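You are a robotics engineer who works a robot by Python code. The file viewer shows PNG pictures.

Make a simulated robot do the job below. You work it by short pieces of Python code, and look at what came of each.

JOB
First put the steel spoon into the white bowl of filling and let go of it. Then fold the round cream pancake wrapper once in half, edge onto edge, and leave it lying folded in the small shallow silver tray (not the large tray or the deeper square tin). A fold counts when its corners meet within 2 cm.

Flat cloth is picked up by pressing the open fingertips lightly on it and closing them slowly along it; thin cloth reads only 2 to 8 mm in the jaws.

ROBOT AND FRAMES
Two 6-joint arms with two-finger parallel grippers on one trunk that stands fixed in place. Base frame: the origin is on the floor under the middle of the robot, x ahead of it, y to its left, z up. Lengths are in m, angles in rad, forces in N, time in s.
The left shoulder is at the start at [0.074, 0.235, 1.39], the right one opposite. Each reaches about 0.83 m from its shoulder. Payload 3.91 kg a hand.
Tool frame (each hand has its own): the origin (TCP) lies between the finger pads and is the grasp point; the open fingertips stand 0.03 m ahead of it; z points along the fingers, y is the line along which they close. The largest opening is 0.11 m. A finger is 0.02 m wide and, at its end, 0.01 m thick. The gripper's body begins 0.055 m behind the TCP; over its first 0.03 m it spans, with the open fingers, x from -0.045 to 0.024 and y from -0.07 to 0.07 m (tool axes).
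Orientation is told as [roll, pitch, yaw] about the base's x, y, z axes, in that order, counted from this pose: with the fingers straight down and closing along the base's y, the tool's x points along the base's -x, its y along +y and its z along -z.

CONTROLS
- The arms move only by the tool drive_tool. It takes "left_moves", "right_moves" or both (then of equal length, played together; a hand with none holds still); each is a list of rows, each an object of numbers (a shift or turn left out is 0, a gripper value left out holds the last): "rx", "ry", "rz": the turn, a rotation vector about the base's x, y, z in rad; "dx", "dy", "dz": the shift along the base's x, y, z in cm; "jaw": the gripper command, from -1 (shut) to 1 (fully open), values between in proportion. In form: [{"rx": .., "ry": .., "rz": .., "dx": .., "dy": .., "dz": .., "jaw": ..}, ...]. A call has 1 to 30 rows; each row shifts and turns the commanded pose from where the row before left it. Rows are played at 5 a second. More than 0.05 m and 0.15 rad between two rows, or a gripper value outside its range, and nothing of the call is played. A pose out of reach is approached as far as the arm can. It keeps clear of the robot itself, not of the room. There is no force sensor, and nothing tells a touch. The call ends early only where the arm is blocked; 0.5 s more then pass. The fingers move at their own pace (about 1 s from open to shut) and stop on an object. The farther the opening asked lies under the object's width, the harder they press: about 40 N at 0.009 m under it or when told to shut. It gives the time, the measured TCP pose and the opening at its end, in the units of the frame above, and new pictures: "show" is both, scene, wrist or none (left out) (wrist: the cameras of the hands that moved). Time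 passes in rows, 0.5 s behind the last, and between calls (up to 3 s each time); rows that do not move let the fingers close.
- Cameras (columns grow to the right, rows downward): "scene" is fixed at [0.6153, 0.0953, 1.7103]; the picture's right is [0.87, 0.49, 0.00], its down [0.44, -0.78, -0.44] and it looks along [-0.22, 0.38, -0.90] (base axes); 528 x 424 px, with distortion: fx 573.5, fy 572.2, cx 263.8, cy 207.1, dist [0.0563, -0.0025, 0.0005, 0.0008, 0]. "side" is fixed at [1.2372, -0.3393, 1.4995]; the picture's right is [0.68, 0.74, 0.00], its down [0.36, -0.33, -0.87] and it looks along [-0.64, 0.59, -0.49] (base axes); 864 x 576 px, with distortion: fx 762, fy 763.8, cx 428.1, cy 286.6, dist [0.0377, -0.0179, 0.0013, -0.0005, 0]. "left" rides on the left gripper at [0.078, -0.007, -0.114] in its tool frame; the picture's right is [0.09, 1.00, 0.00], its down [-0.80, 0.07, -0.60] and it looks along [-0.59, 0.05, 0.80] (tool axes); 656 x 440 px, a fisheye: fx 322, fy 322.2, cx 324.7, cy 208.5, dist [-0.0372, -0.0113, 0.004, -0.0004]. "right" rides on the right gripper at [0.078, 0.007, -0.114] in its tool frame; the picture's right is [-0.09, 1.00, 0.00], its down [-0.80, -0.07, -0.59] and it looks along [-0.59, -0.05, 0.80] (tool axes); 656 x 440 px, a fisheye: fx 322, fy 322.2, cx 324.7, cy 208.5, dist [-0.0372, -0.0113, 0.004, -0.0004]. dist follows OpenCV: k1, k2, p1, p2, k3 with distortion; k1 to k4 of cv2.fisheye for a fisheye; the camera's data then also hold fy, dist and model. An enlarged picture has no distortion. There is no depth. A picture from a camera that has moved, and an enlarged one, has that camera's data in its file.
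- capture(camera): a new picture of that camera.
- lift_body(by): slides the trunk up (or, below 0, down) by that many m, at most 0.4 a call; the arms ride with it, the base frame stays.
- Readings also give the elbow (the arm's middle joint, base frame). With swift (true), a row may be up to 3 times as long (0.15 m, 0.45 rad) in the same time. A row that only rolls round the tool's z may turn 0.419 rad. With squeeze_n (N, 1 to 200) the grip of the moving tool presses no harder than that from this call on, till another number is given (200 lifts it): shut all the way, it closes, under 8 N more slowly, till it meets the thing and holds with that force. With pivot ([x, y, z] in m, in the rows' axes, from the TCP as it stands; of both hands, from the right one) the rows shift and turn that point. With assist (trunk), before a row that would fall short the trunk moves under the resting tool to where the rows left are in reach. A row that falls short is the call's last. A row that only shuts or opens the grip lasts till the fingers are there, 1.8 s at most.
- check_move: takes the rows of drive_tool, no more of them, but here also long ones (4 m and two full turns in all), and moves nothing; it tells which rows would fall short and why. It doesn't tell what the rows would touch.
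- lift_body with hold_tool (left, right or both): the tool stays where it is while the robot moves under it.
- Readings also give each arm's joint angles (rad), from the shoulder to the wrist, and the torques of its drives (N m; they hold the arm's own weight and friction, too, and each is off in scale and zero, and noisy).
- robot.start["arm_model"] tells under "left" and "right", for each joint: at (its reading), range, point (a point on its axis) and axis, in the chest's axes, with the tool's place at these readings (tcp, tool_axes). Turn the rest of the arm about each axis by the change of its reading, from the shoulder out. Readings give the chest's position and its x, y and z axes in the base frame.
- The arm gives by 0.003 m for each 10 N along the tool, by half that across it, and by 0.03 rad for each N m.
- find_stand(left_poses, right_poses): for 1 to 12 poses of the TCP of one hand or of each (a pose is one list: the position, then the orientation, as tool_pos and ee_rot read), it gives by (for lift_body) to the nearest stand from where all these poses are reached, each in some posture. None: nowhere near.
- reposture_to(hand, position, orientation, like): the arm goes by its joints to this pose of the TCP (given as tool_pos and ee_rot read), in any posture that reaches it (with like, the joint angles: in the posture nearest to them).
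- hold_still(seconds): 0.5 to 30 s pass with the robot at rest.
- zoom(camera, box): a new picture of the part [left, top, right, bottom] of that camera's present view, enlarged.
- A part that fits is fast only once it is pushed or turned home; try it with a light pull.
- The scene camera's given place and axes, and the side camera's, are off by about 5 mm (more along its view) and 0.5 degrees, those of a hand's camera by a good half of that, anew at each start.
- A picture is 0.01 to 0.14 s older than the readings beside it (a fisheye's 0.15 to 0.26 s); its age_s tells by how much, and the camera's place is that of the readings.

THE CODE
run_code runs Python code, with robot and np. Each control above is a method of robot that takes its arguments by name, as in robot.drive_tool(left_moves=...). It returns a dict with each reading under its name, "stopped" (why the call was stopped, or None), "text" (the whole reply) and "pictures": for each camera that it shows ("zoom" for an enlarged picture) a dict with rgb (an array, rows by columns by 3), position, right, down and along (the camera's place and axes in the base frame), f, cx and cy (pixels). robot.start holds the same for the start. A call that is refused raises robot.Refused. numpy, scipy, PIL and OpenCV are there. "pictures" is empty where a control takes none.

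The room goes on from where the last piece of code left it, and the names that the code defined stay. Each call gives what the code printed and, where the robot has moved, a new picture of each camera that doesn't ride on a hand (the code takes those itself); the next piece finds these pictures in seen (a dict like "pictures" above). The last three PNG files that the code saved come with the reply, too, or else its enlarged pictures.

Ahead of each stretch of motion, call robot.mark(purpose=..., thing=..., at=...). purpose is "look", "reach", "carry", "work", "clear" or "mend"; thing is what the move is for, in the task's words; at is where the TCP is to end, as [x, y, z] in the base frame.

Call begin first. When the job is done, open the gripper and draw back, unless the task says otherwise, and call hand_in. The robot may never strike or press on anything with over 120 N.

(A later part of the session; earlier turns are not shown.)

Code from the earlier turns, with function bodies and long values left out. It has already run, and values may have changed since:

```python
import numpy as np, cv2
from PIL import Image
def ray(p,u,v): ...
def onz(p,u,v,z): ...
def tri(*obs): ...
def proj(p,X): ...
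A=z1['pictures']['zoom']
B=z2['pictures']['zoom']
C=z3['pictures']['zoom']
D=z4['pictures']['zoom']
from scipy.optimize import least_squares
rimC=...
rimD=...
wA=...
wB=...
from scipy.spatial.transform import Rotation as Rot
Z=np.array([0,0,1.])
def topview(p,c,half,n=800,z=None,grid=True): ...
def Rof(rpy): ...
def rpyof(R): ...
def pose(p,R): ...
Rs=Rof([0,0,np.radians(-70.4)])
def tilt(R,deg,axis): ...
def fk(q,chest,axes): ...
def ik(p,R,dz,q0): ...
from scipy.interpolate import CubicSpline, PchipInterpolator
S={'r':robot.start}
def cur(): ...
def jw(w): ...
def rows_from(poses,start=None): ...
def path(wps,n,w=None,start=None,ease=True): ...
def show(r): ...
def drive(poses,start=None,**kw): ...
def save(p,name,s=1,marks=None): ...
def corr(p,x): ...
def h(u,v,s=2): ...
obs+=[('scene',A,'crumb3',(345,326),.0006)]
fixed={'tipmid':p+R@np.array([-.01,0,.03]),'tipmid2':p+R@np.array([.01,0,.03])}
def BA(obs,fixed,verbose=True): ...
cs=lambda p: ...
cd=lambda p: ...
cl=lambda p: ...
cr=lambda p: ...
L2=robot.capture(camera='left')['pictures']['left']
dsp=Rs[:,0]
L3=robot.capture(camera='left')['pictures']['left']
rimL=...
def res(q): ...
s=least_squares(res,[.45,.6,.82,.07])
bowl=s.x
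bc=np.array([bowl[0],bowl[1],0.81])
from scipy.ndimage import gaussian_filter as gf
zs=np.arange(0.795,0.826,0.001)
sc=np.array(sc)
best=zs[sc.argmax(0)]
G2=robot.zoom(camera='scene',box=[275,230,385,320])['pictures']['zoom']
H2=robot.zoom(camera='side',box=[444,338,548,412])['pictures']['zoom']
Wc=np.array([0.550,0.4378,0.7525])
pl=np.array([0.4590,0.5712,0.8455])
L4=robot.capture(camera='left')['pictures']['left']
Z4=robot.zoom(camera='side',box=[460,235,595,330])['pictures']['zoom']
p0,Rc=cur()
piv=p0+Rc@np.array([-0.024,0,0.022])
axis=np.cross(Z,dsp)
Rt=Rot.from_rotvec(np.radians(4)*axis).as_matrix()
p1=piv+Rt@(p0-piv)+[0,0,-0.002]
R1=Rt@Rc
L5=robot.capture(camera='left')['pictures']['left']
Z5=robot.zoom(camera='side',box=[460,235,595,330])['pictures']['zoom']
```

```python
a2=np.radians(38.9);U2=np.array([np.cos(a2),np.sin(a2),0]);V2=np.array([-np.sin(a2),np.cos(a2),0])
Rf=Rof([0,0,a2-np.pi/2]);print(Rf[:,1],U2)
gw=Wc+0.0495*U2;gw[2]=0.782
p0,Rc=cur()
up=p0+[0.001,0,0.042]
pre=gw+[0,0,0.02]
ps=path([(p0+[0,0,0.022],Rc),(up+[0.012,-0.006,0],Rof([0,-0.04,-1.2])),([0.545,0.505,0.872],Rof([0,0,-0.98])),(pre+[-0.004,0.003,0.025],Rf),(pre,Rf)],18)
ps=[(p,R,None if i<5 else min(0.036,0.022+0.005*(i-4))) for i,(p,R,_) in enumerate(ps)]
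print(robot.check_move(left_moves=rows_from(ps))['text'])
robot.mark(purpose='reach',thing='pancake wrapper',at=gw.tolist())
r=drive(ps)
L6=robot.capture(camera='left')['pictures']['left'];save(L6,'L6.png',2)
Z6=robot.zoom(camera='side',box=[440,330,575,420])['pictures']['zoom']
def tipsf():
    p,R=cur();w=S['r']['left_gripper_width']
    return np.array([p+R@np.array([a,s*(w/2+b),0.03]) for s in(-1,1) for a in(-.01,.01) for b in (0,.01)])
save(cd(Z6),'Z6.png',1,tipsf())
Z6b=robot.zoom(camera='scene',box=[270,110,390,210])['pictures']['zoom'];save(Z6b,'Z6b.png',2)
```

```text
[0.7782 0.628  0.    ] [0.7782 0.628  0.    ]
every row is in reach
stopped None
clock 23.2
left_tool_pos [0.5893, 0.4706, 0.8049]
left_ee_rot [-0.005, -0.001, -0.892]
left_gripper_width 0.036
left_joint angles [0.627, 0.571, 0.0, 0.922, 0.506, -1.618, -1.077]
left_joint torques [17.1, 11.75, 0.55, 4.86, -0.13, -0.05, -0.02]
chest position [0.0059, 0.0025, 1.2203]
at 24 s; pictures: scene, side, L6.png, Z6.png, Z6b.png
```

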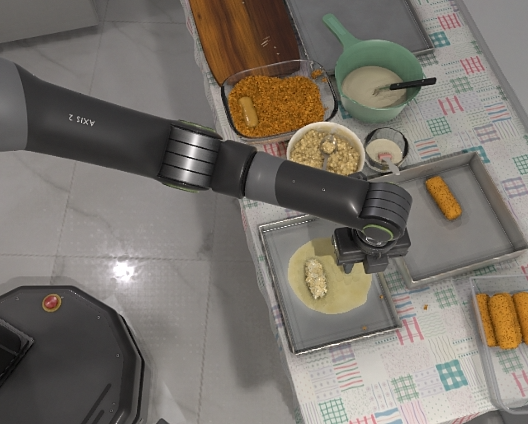

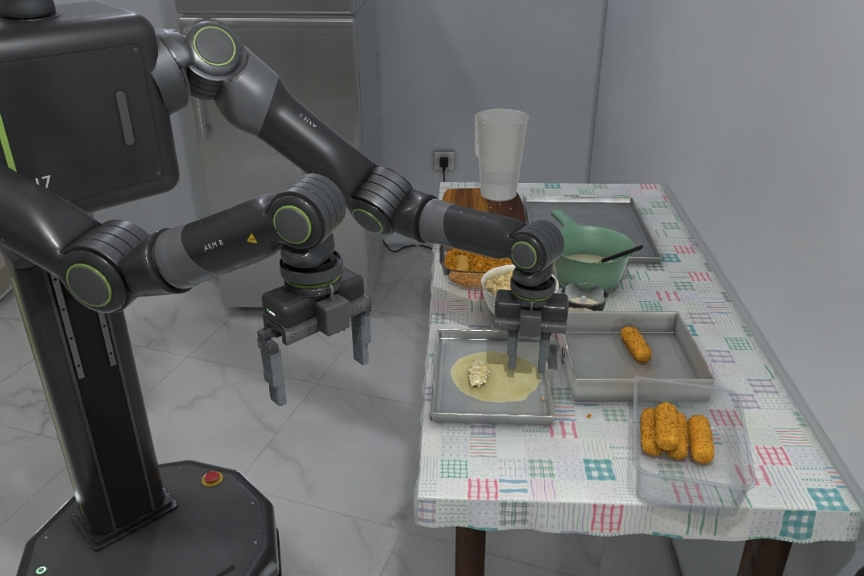

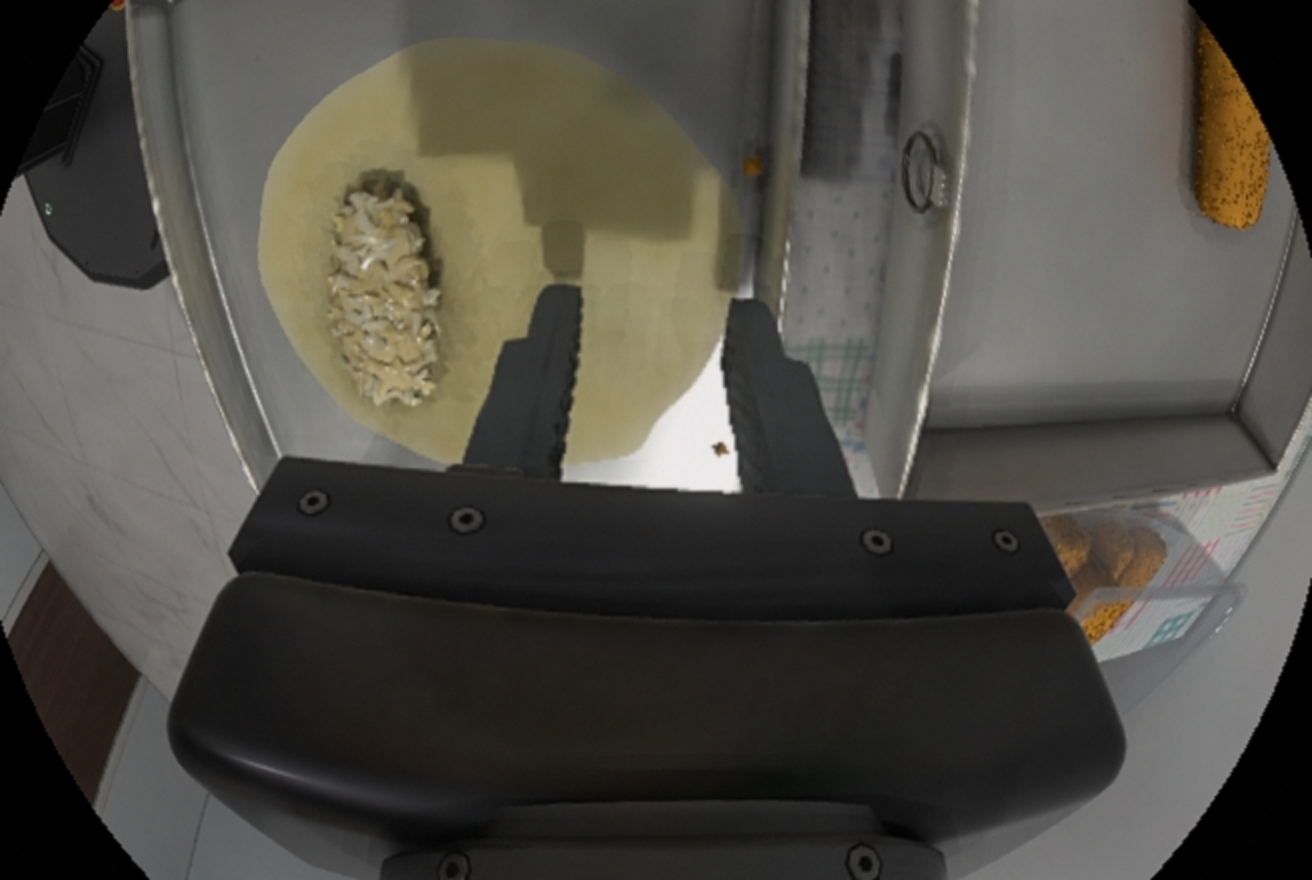

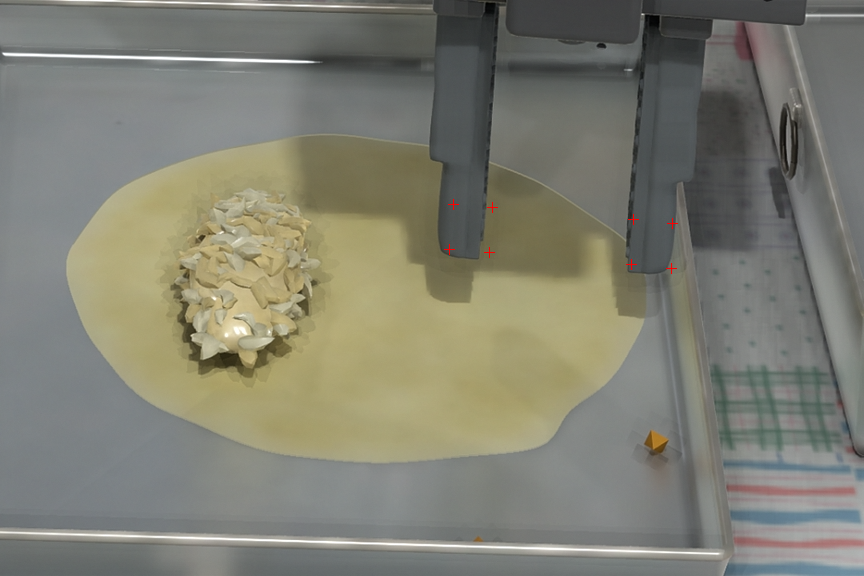

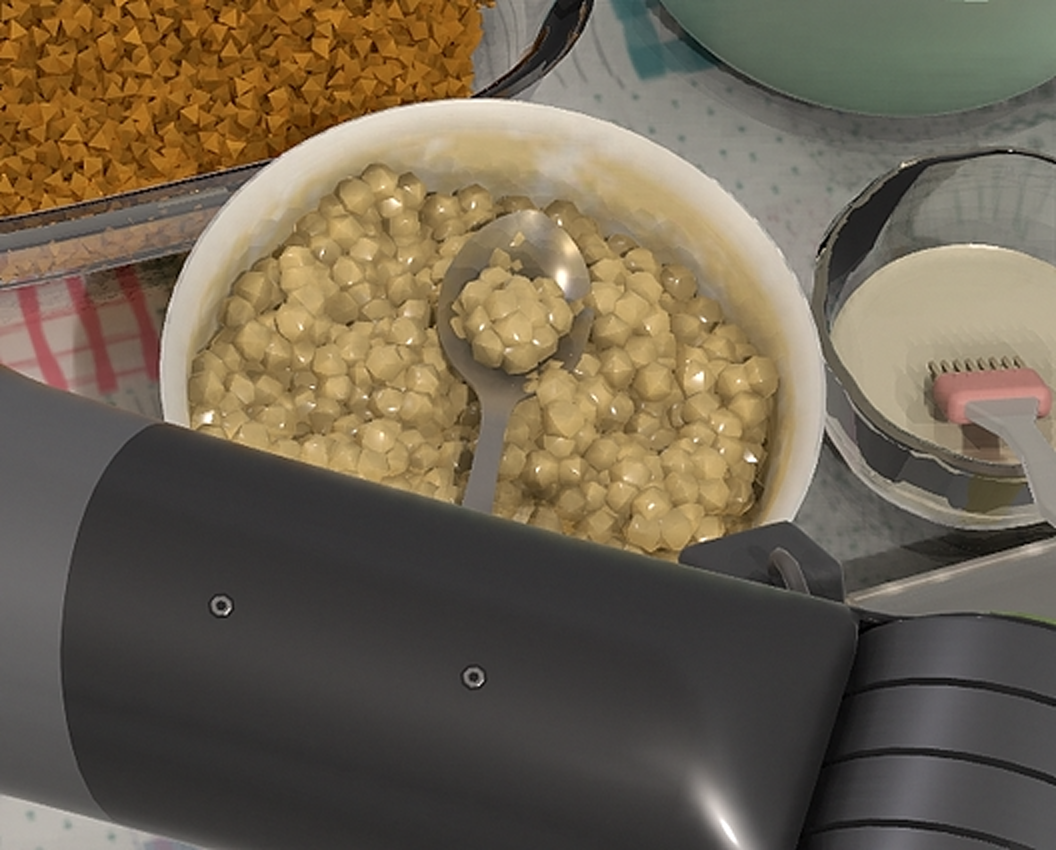

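```python
obs2=list(obs)
for k,uv in {'crumb1':(752,165),'crumb2':(719,449)}.items(): obs2.append(('left',L6,k,h(*uv),.0007))
for k,uv in {'crumb2':(996,128),'crumb table':(1167,204),'crumb3':(868,318),'tray near-right':(1066,343)}.items(): obs2.append(('left',L2,k,h(*uv),.0006))
for k,uv in {'crumb1':(839,438)}.items(): obs2.append(('left',L3,k,h(*uv),.001))
p,R=cur();fixed2=dict(fixed);fixed2['tm3']=p+R@np.array([-.01,0,.03])
obs2.append(('side',Z6,'tm3',(554,265),.0007))
CX,X=BA(obs2,fixed2)
wL=[h(*x) for x in [(259,245),(266,185),(285,138),(330,90),(400,52),(455,38),(540,43),(620,77),(690,145),(738,205),(700,372),(662,415),(643,445),(600,461),(440,461),(380,436),(320,385),(280,325)]]
def outline(p,L,z): return np.array([onz(p,u,v,z) for u,v in L])
def res(q):
    r=[]
    for p,L in((cs(A),wA),(cd(B),wB),(cl(L6),wL)):
        Y=outline(p,L,q[0])-Wc;th=np.arctan2(Y[:,1],Y[:,0]);rr=np.hypot(Y[:,0],Y[:,1])
        m=q[1]+sum(q[2*k]*np.cos(k*th)+q[2*k+1]*np.sin(k*th) for k in range(1,9))
        r+=list(rr-m)
    return r
s=least_squares(res,np.r_[0.7525,0.073,np.zeros(16)]);print(s.x[:4],np.std(s.fun))
U,V=U2,V2
zc=s.x[0]
Image.fromarray(np.hstack([topview(cs(G2),Wc,0.1,z=zc),topview(cl(L6),Wc,0.1,z=zc)])).save('top.png')
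print(((tipsf()-Wc)@np.stack([U,V,Z],1)))
```

```text
cost 23.003825512878425 37
crumb table [0.7179 0.4686 0.7513] [0.0007 0.0007 0.0009]
crumb1 [0.5819 0.516  0.7549] [0.0006 0.0006 0.0009]
crumb2 [0.6448 0.4457 0.7545] [0.0005 0.0006 0.0008]
crumb3 [0.643  0.3815 0.7536] [0.0007 0.0006 0.0011]
spoon end [0.6106 0.2989 0.7691] [0.0006 0.0006 0.0008]
tray far-left [0.3955 0.4528 0.7655] [0.0013 0.0013 0.0018]
tray far-right [0.5318 0.5774 0.7695] [0.001  0.0013 0.0015]
tray near-left [0.5611 0.2813 0.7673] [0.0008 0.0009 0.0013]
tray near-right [0.6945 0.4097 0.7691] [0.0006 0.0006 0.0008]
scene [-0.0016  0.0014 -0.0086 -0.0035 -0.0026 -0.0002]
side [-0.0038  0.001  -0.0017 -0.0004  0.0002  0.0059]
left [-0.      0.0012 -0.0014  0.0026  0.0006  0.0025]
right [ 0.0012 -0.001   0.0011  0.0018 -0.     -0.0011]
[0.7542 0.073  0.0009 0.0004] 0.0008407002252758311
[[ 0.033  -0.0092  0.0225]
 [ 0.023  -0.0092  0.0226]
 [ 0.033   0.0108  0.0225]
 [ 0.023   0.0108  0.0225]
 [ 0.069  -0.0092  0.0223]
 [ 0.079  -0.0092  0.0223]
 [ 0.069   0.0108  0.0223]
 [ 0.079   0.0108  0.0223]]
at 24 s; pictures: top.png
```

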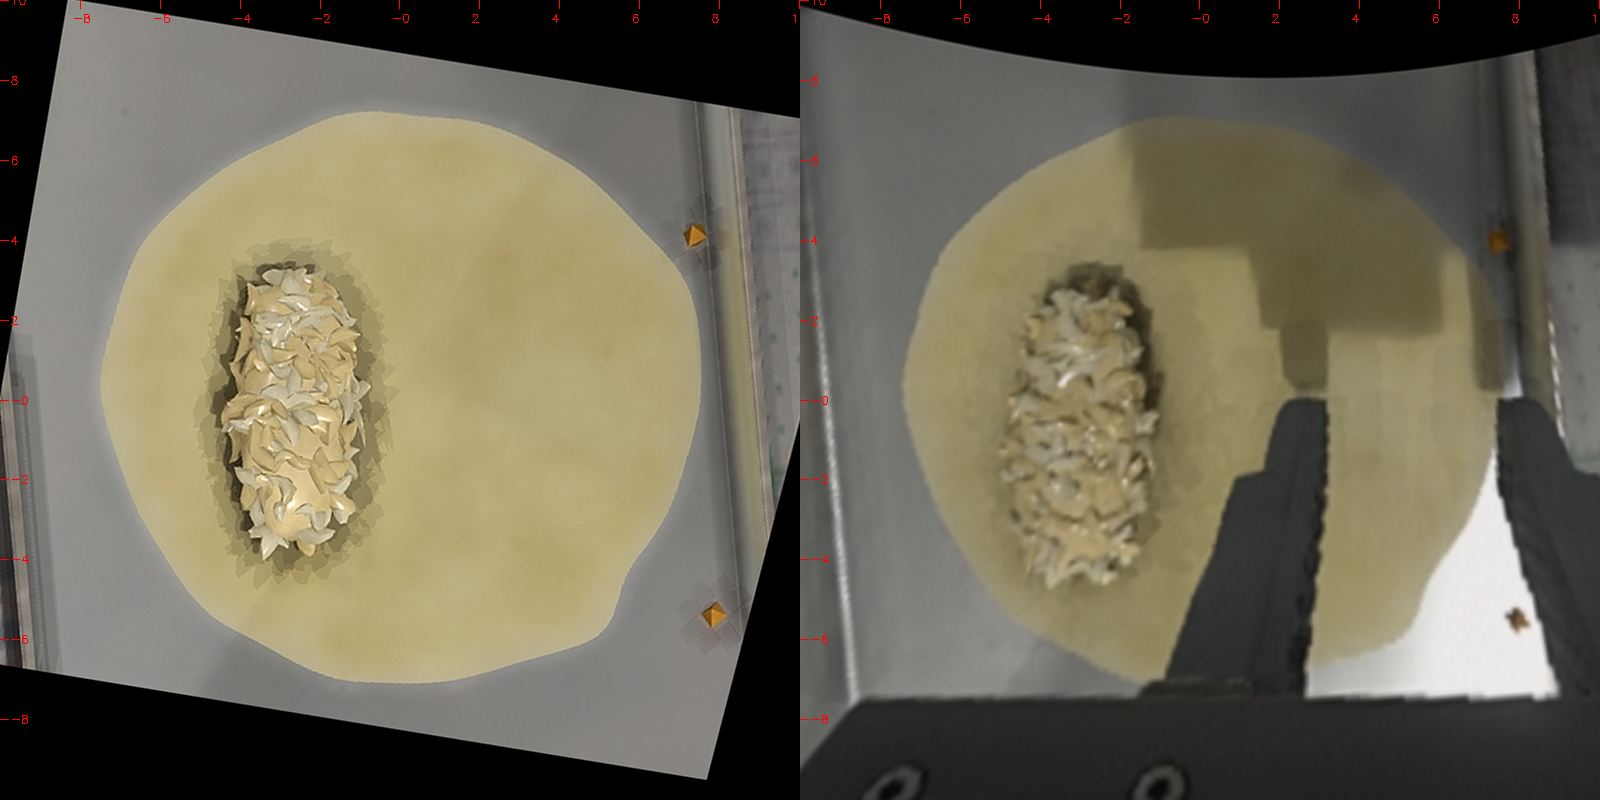

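```python
gw=Wc+0.0495*U;gw[2]=0.7825
robot.mark(purpose='reach',thing='pancake wrapper',at=gw.tolist())
r=drive(path([(gw,Rf)],7))
def look(n,box=(440,330,575,420)):
    Lx=robot.capture(camera='left')['pictures']['left'];save(Lx,f'L{n}.png',2)
    Zx=robot.zoom(camera='side',box=list(box))['pictures']['zoom'];save(Zx,f'Z{n}.png')
    return Lx,Zx
L7,Z7=look(7,(480,345,570,405))
print(((tipsf()-Wc)@np.stack([U,V,Z],1)))
```

```text
stopped None
clock 25.4
left_tool_pos [0.5888, 0.4666, 0.7846]
left_ee_rot [0.002, -0.002, -0.882]
left_gripper_width 0.0359
left_joint angles [0.627, 0.552, 0.0, 0.862, 0.49, -1.557, -1.087]
left_joint torques [12.15, 7.72, 0.48, 1.79, -0.11, 0.71, -0.08]
chest position [0.0052, 0.0016, 1.22]
[[ 0.0305 -0.0122  0.0021]
 [ 0.0205 -0.0123  0.0021]
 [ 0.0303  0.0078  0.002 ]
 [ 0.0203  0.0077  0.002 ]
 [ 0.0664 -0.0118  0.0022]
 [ 0.0764 -0.0117  0.0022]
 [ 0.0662  0.0082  0.0021]
 [ 0.0762  0.0083  0.0021]]
at 26 s; pictures: scene, side, L7.png, Z7.png
```

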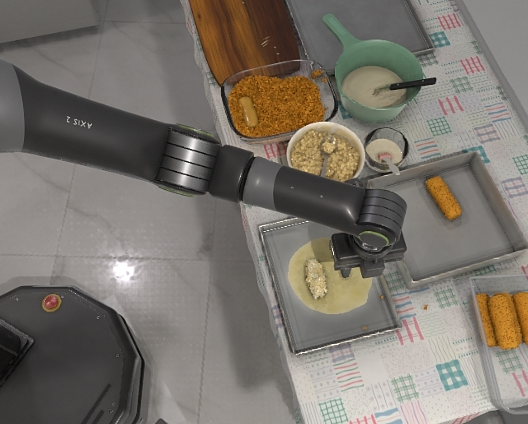

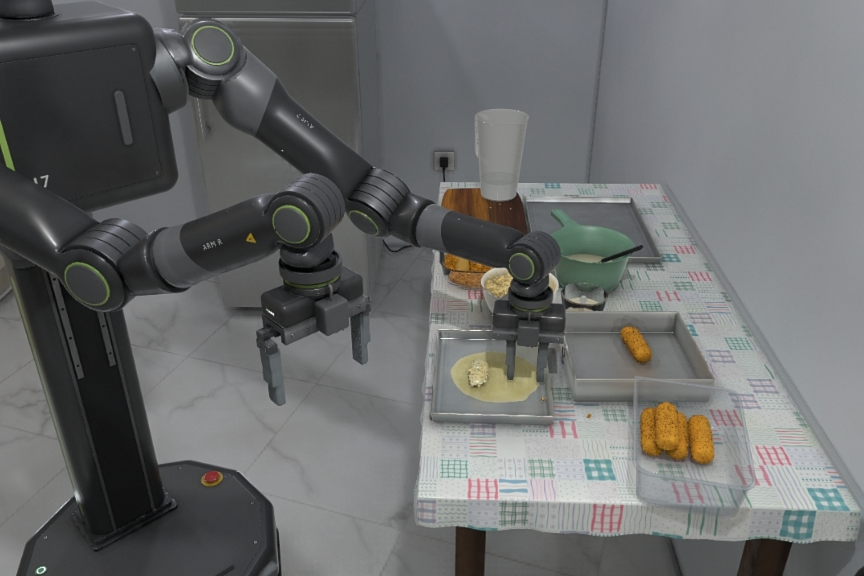

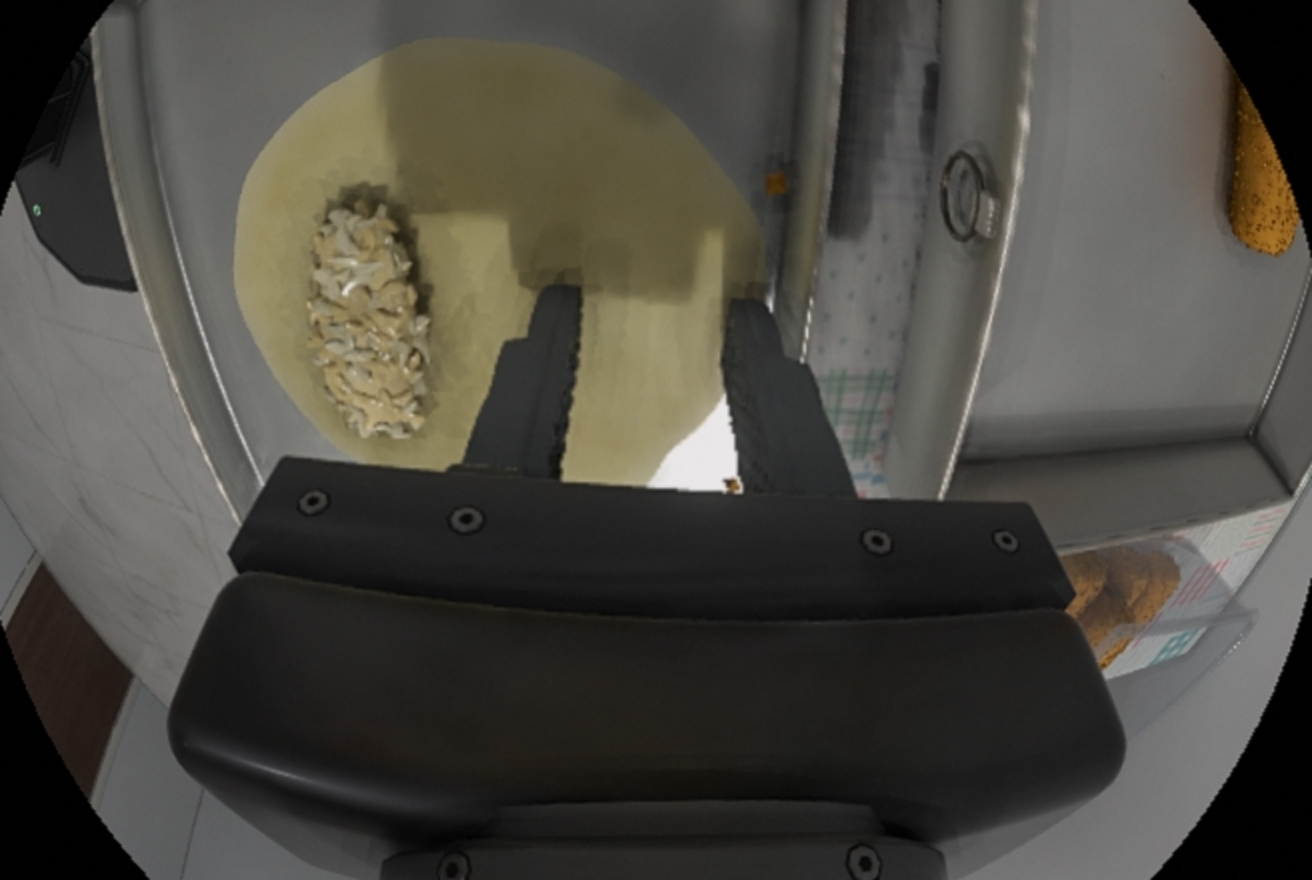

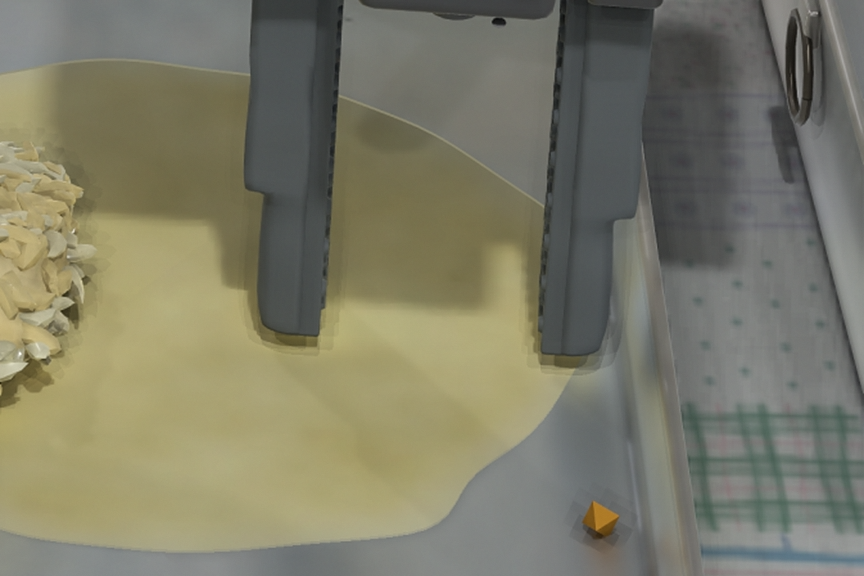

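```python
robot.mark(purpose='work',thing='pancake wrapper',at=gw.tolist())
rows=[dict(jaw=jw(w)) for w in (0.032,0.028,0.024,0.020,0.016,0.012,0.008,0.004,0.0)]
r=robot.drive_tool(left_moves=rows,squeeze_n=20);S['r']=r;show(r)
L8,Z8=look(8,(450,335,570,415))
```

```text
stopped None
clock 35.0
left_tool_pos [0.5893, 0.4669, 0.7853]
left_ee_rot [0.008, -0.002, -0.888]
left_gripper_width 0.0027
left_joint angles [0.625, 0.55, 0.0, 0.867, 0.485, -1.553, -1.087]
left_joint torques [10.69, 9.28, 0.36, 1.8, -0.12, 0.13, 0.01]
chest position [0.0055, 0.0014, 1.2199]
at 36 s; pictures: scene, side, L8.png, Z8.png
```

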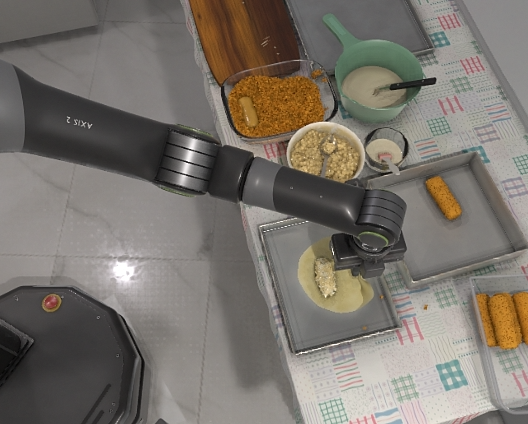

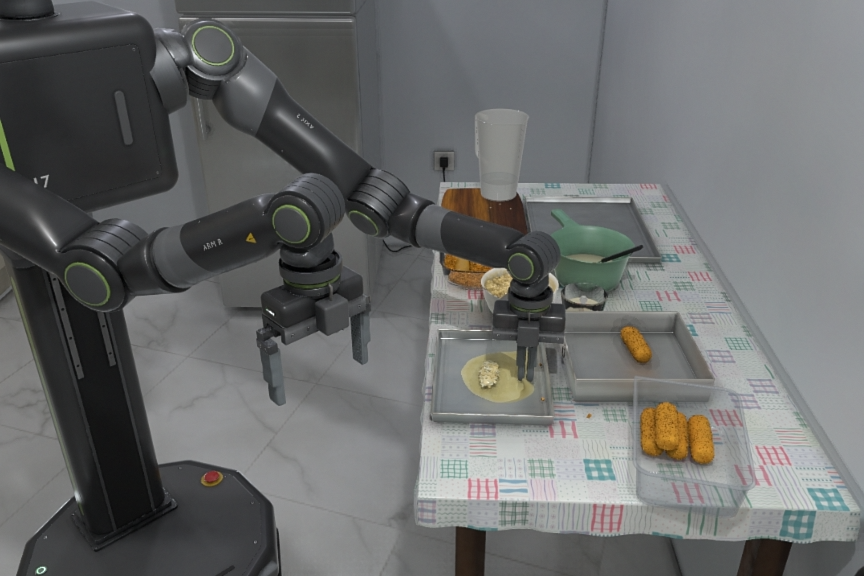

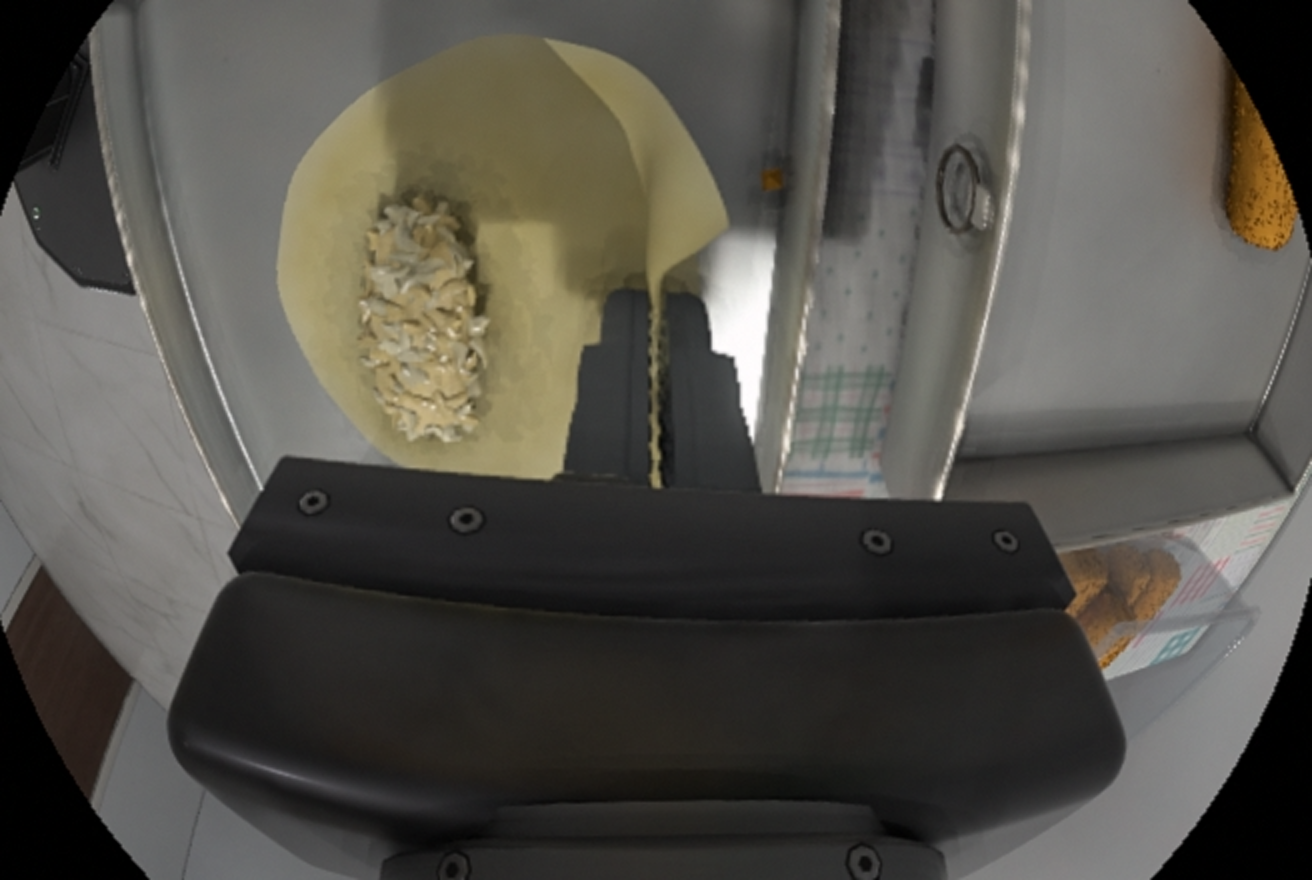

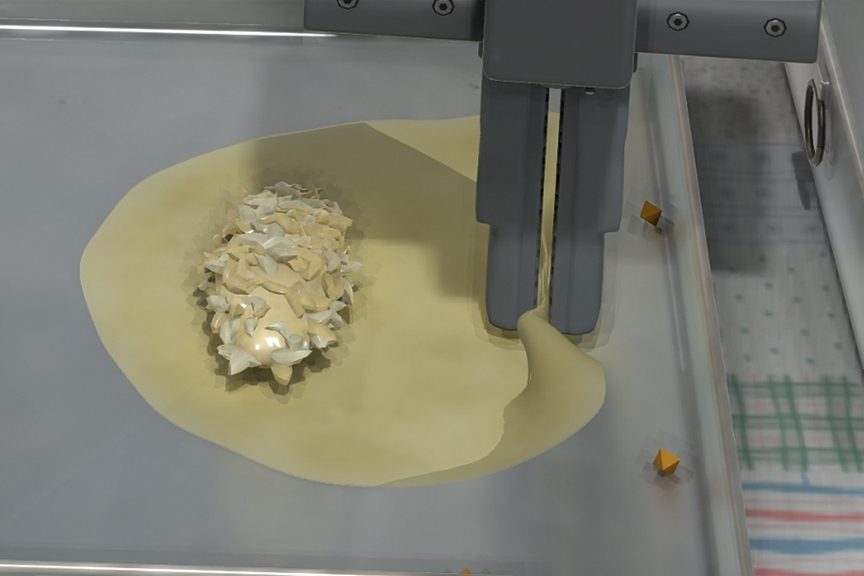

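```python
Wc=np.array([Wc[0],Wc[1],0.754])
def tp(u,zz,beta,v=-0.001):
    R=tilt(Rf,-beta,V);tip=Wc+u*U+v*V+zz*Z
    return tip-0.03*R[:,2],R
key=np.array([[0.0495,-0.0015,0],[0.047,0.011,4],[0.037,0.026,17],[0.021,0.036,33],[0.002,0.038,48],[-0.014,0.033,58]])
f=PchipInterpolator(np.linspace(0,1,len(key)),key)
t=np.arange(1,21)/20;t=0.4*t+0.6*(1-np.cos(np.pi*t))/2
ps=[tp(*f(x)) for x in t]
st=(gw,Rf)
print(robot.check_move(left_moves=rows_from(ps,st))['text'])
robot.mark(purpose='work',thing='pancake wrapper',at=ps[-1][0].tolist())
r=drive(ps,start=st)
def tipuv():
    p,R=cur();return (p+0.03*R[:,2]-Wc)@np.stack([U,V,Z],1)
print(tipuv())
L9,Z9=look(9,(425,325,560,415))
S9=robot.zoom(camera='scene',box=[265,220,395,325])['pictures']['zoom'];save(S9,'S9.png',2)
```

```text
every row is in reach
stopped None
clock 40.7
left_tool_pos [0.5204, 0.4104, 0.8016]
left_ee_rot [1.016, -0.003, -0.889]
left_gripper_width 0.0023
left_joint angles [0.003, 0.225, 0.0, 1.721, -0.511, -0.976, -0.67]
left_joint torques [8.36, 6.5, 0.39, 5.84, -0.56, 0.46, -0.07]
chest position [0.0047, 0.0033, 1.2192]
[-0.0147 -0.0027  0.0318]
at 41 s; pictures: scene, side, L9.png, Z9.png, S9.png
```

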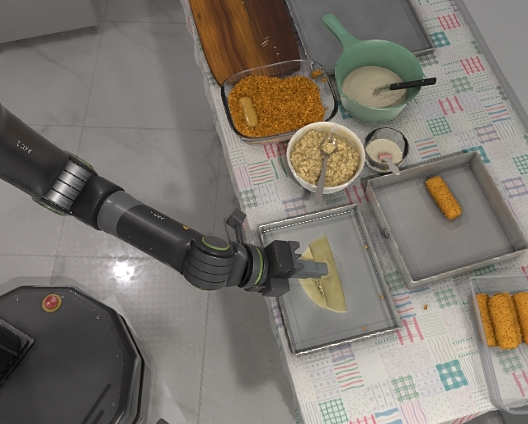

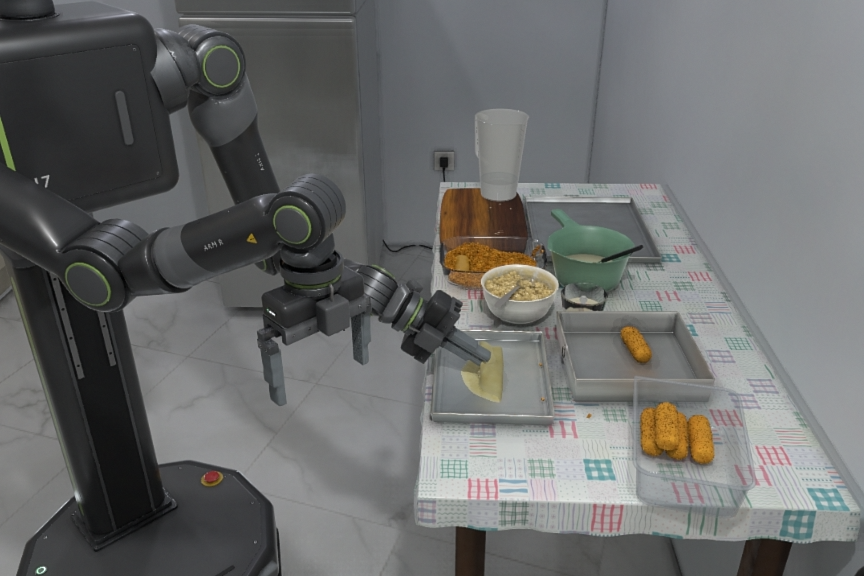

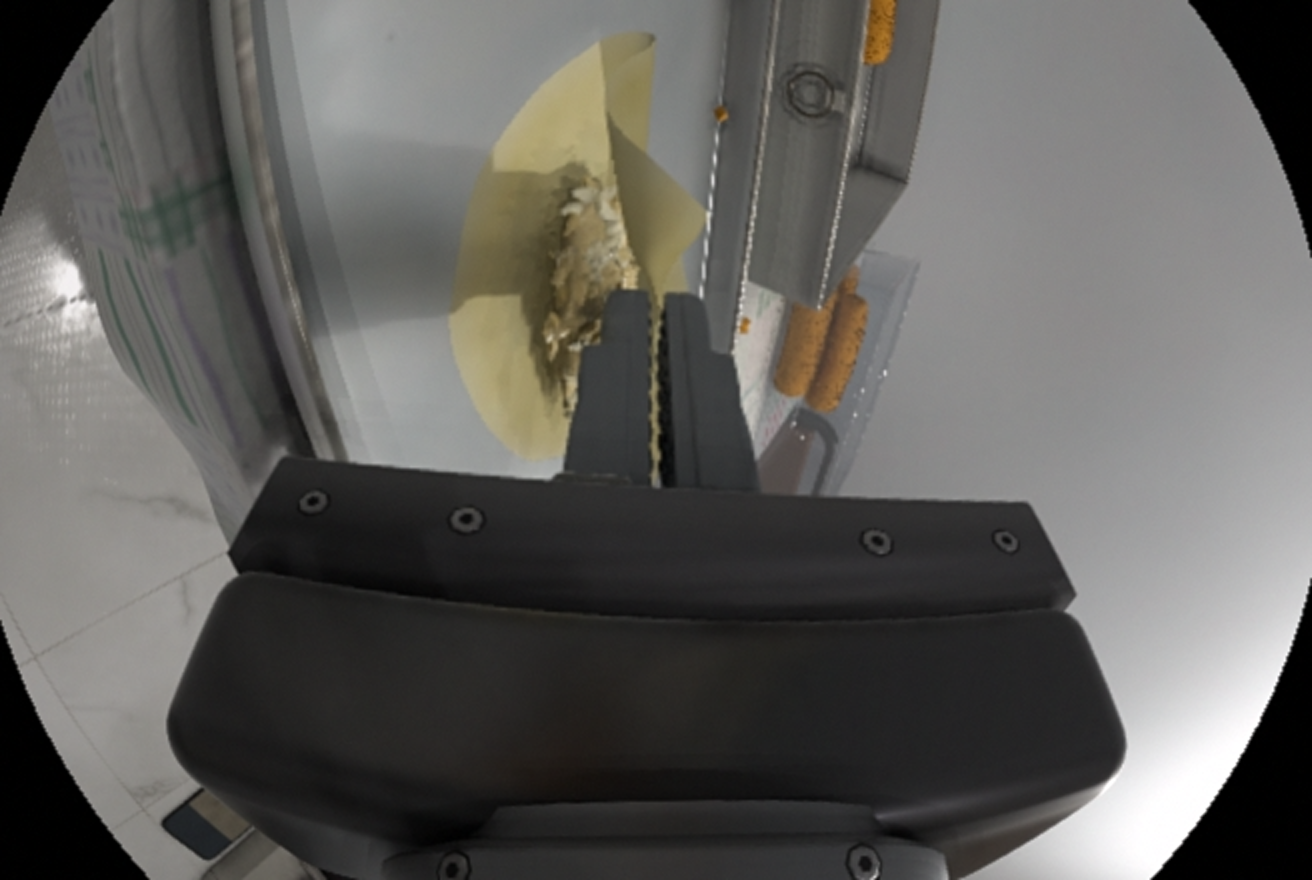

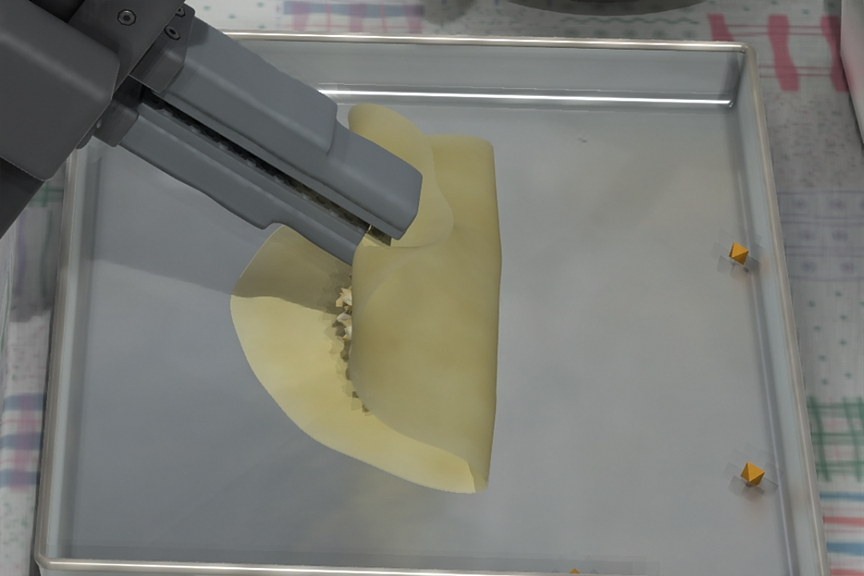

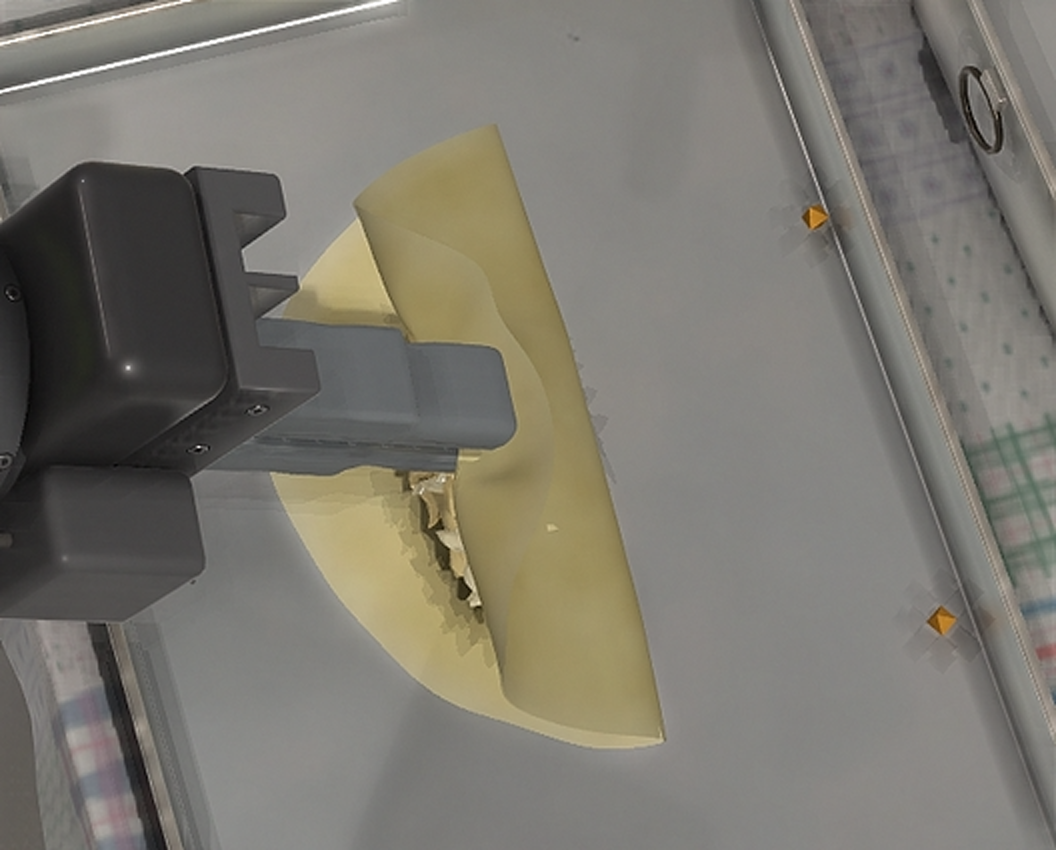

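```python
Image.fromarray(np.hstack([topview(cs(S9),Wc,0.1,z=0.754),topview(cl(L9),Wc,0.1,z=0.754)])).save('top.png')
Muv=np.stack([U,V,Z],1)
def uvz(X): return (np.array(X)-Wc)@Muv
for n,a,b,c in [('far fold',(497,126),(491,142),(655,38)),('near fold',(664,740),(487,489),None),('far curl',(357,204),(351,106),None)]:
    o=[(cs(S9),*h(*a)),(cd(Z9),*b)]
    if c:o.append((cl(L9),*h(*c)))
    Y,e=tri(*o);print(n,uvz(Y),e)
Z9b=robot.zoom(camera='side',box=[455,335,520,410])['pictures']['zoom'];save(Z9b,'Z9b.png')
R9=robot.zoom(camera='right',box=[520,0,640,130])['pictures']['zoom'];save(R9,'R9.png')
```

```text
far fold [0.0064 0.0704 0.0112] [0.0006702803859291137, 0.0009797566041891597, 0.0012881399977460683]
near fold [ 0.0139 -0.0701  0.0015] [0.0001711870781355807, 0.0001711870781355571]
far curl [-0.0309  0.0478  0.0334] [1.2240579620288907e-05, 1.2240579620503811e-05]
at 41 s; pictures: top.png, Z9b.png, R9.png
```

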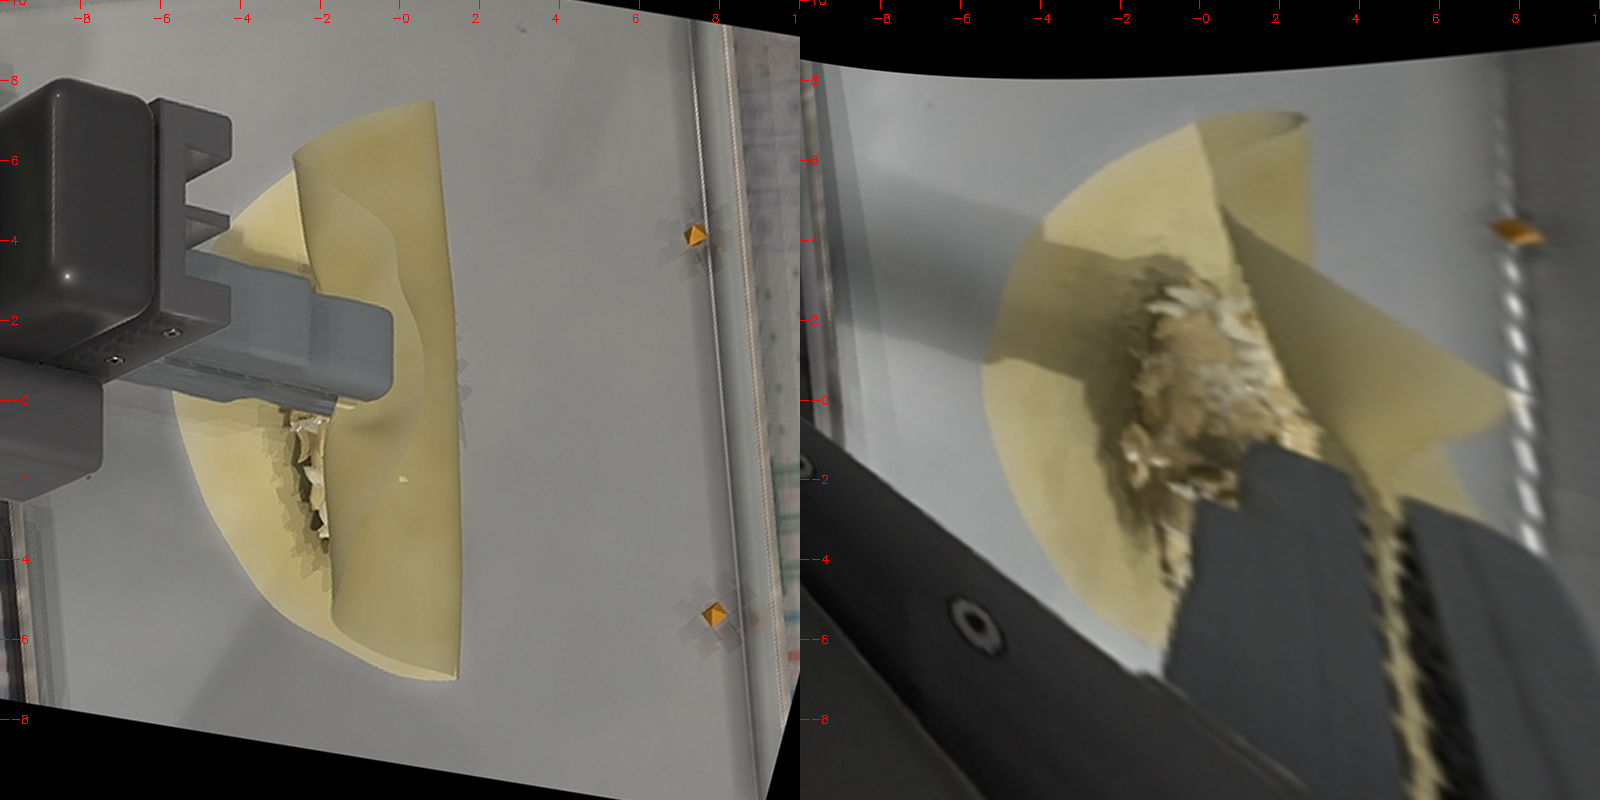

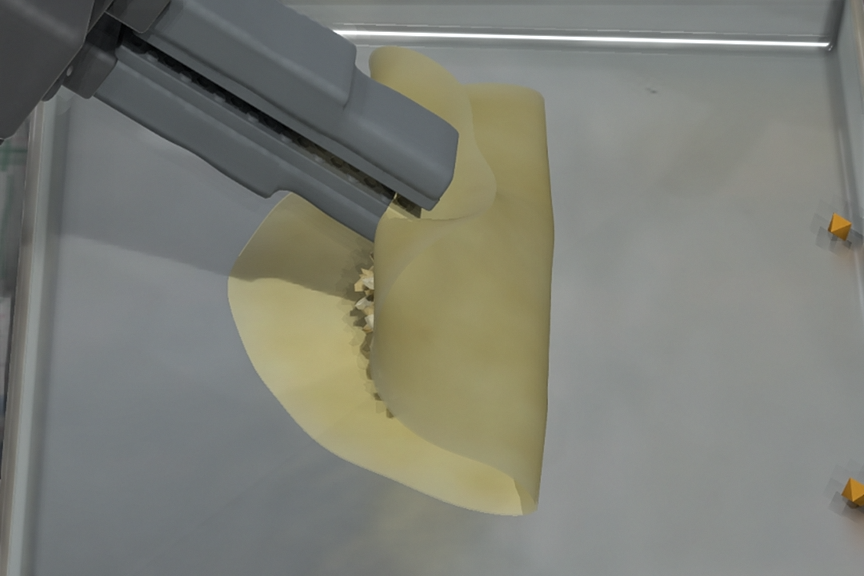

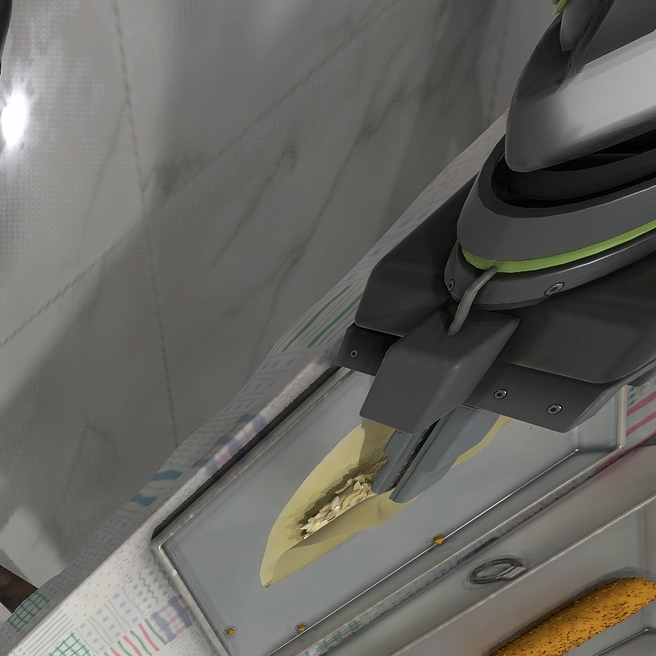

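```python
p0,Rc=S['cmd']
yt=Rc[:,1]
ps=[]
for w,k,du in ((0.010,0.001,0.001),(0.018,0.004,0.002),(0.026,0.008,0.003),(0.034,0.012,0.004),(0.040,0.016,0.005),(0.040,0.018,0.006)):
    ps.append((p0+k*yt-du*U,Rc,w))
robot.mark(purpose='clear',thing='pancake wrapper',at=ps[-1][0].tolist())
r=drive(ps,start=(p0,Rc));print(tipuv())
L10,Z10=look(10,(435,325,540,415))
S10=robot.zoom(camera='scene',box=[265,220,395,325])['pictures']['zoom'];save(S10,'S10.png',2)
```

```text
stopped None
clock 42.7
left_tool_pos [0.5222, 0.4127, 0.8165]
left_ee_rot [1.011, -0.006, -0.89]
left_gripper_width 0.0408
left_joint angles [0.014, 0.246, 0.0, 1.765, -0.469, -1.028, -0.698]
left_joint torques [7.9, 6.76, 0.42, 6.13, -0.56, 0.47, -0.08]
chest position [0.0048, 0.0033, 1.2192]
[-0.012  -0.0021  0.0466]
at 43 s; pictures: scene, side, L10.png, Z10.png, S10.png
```

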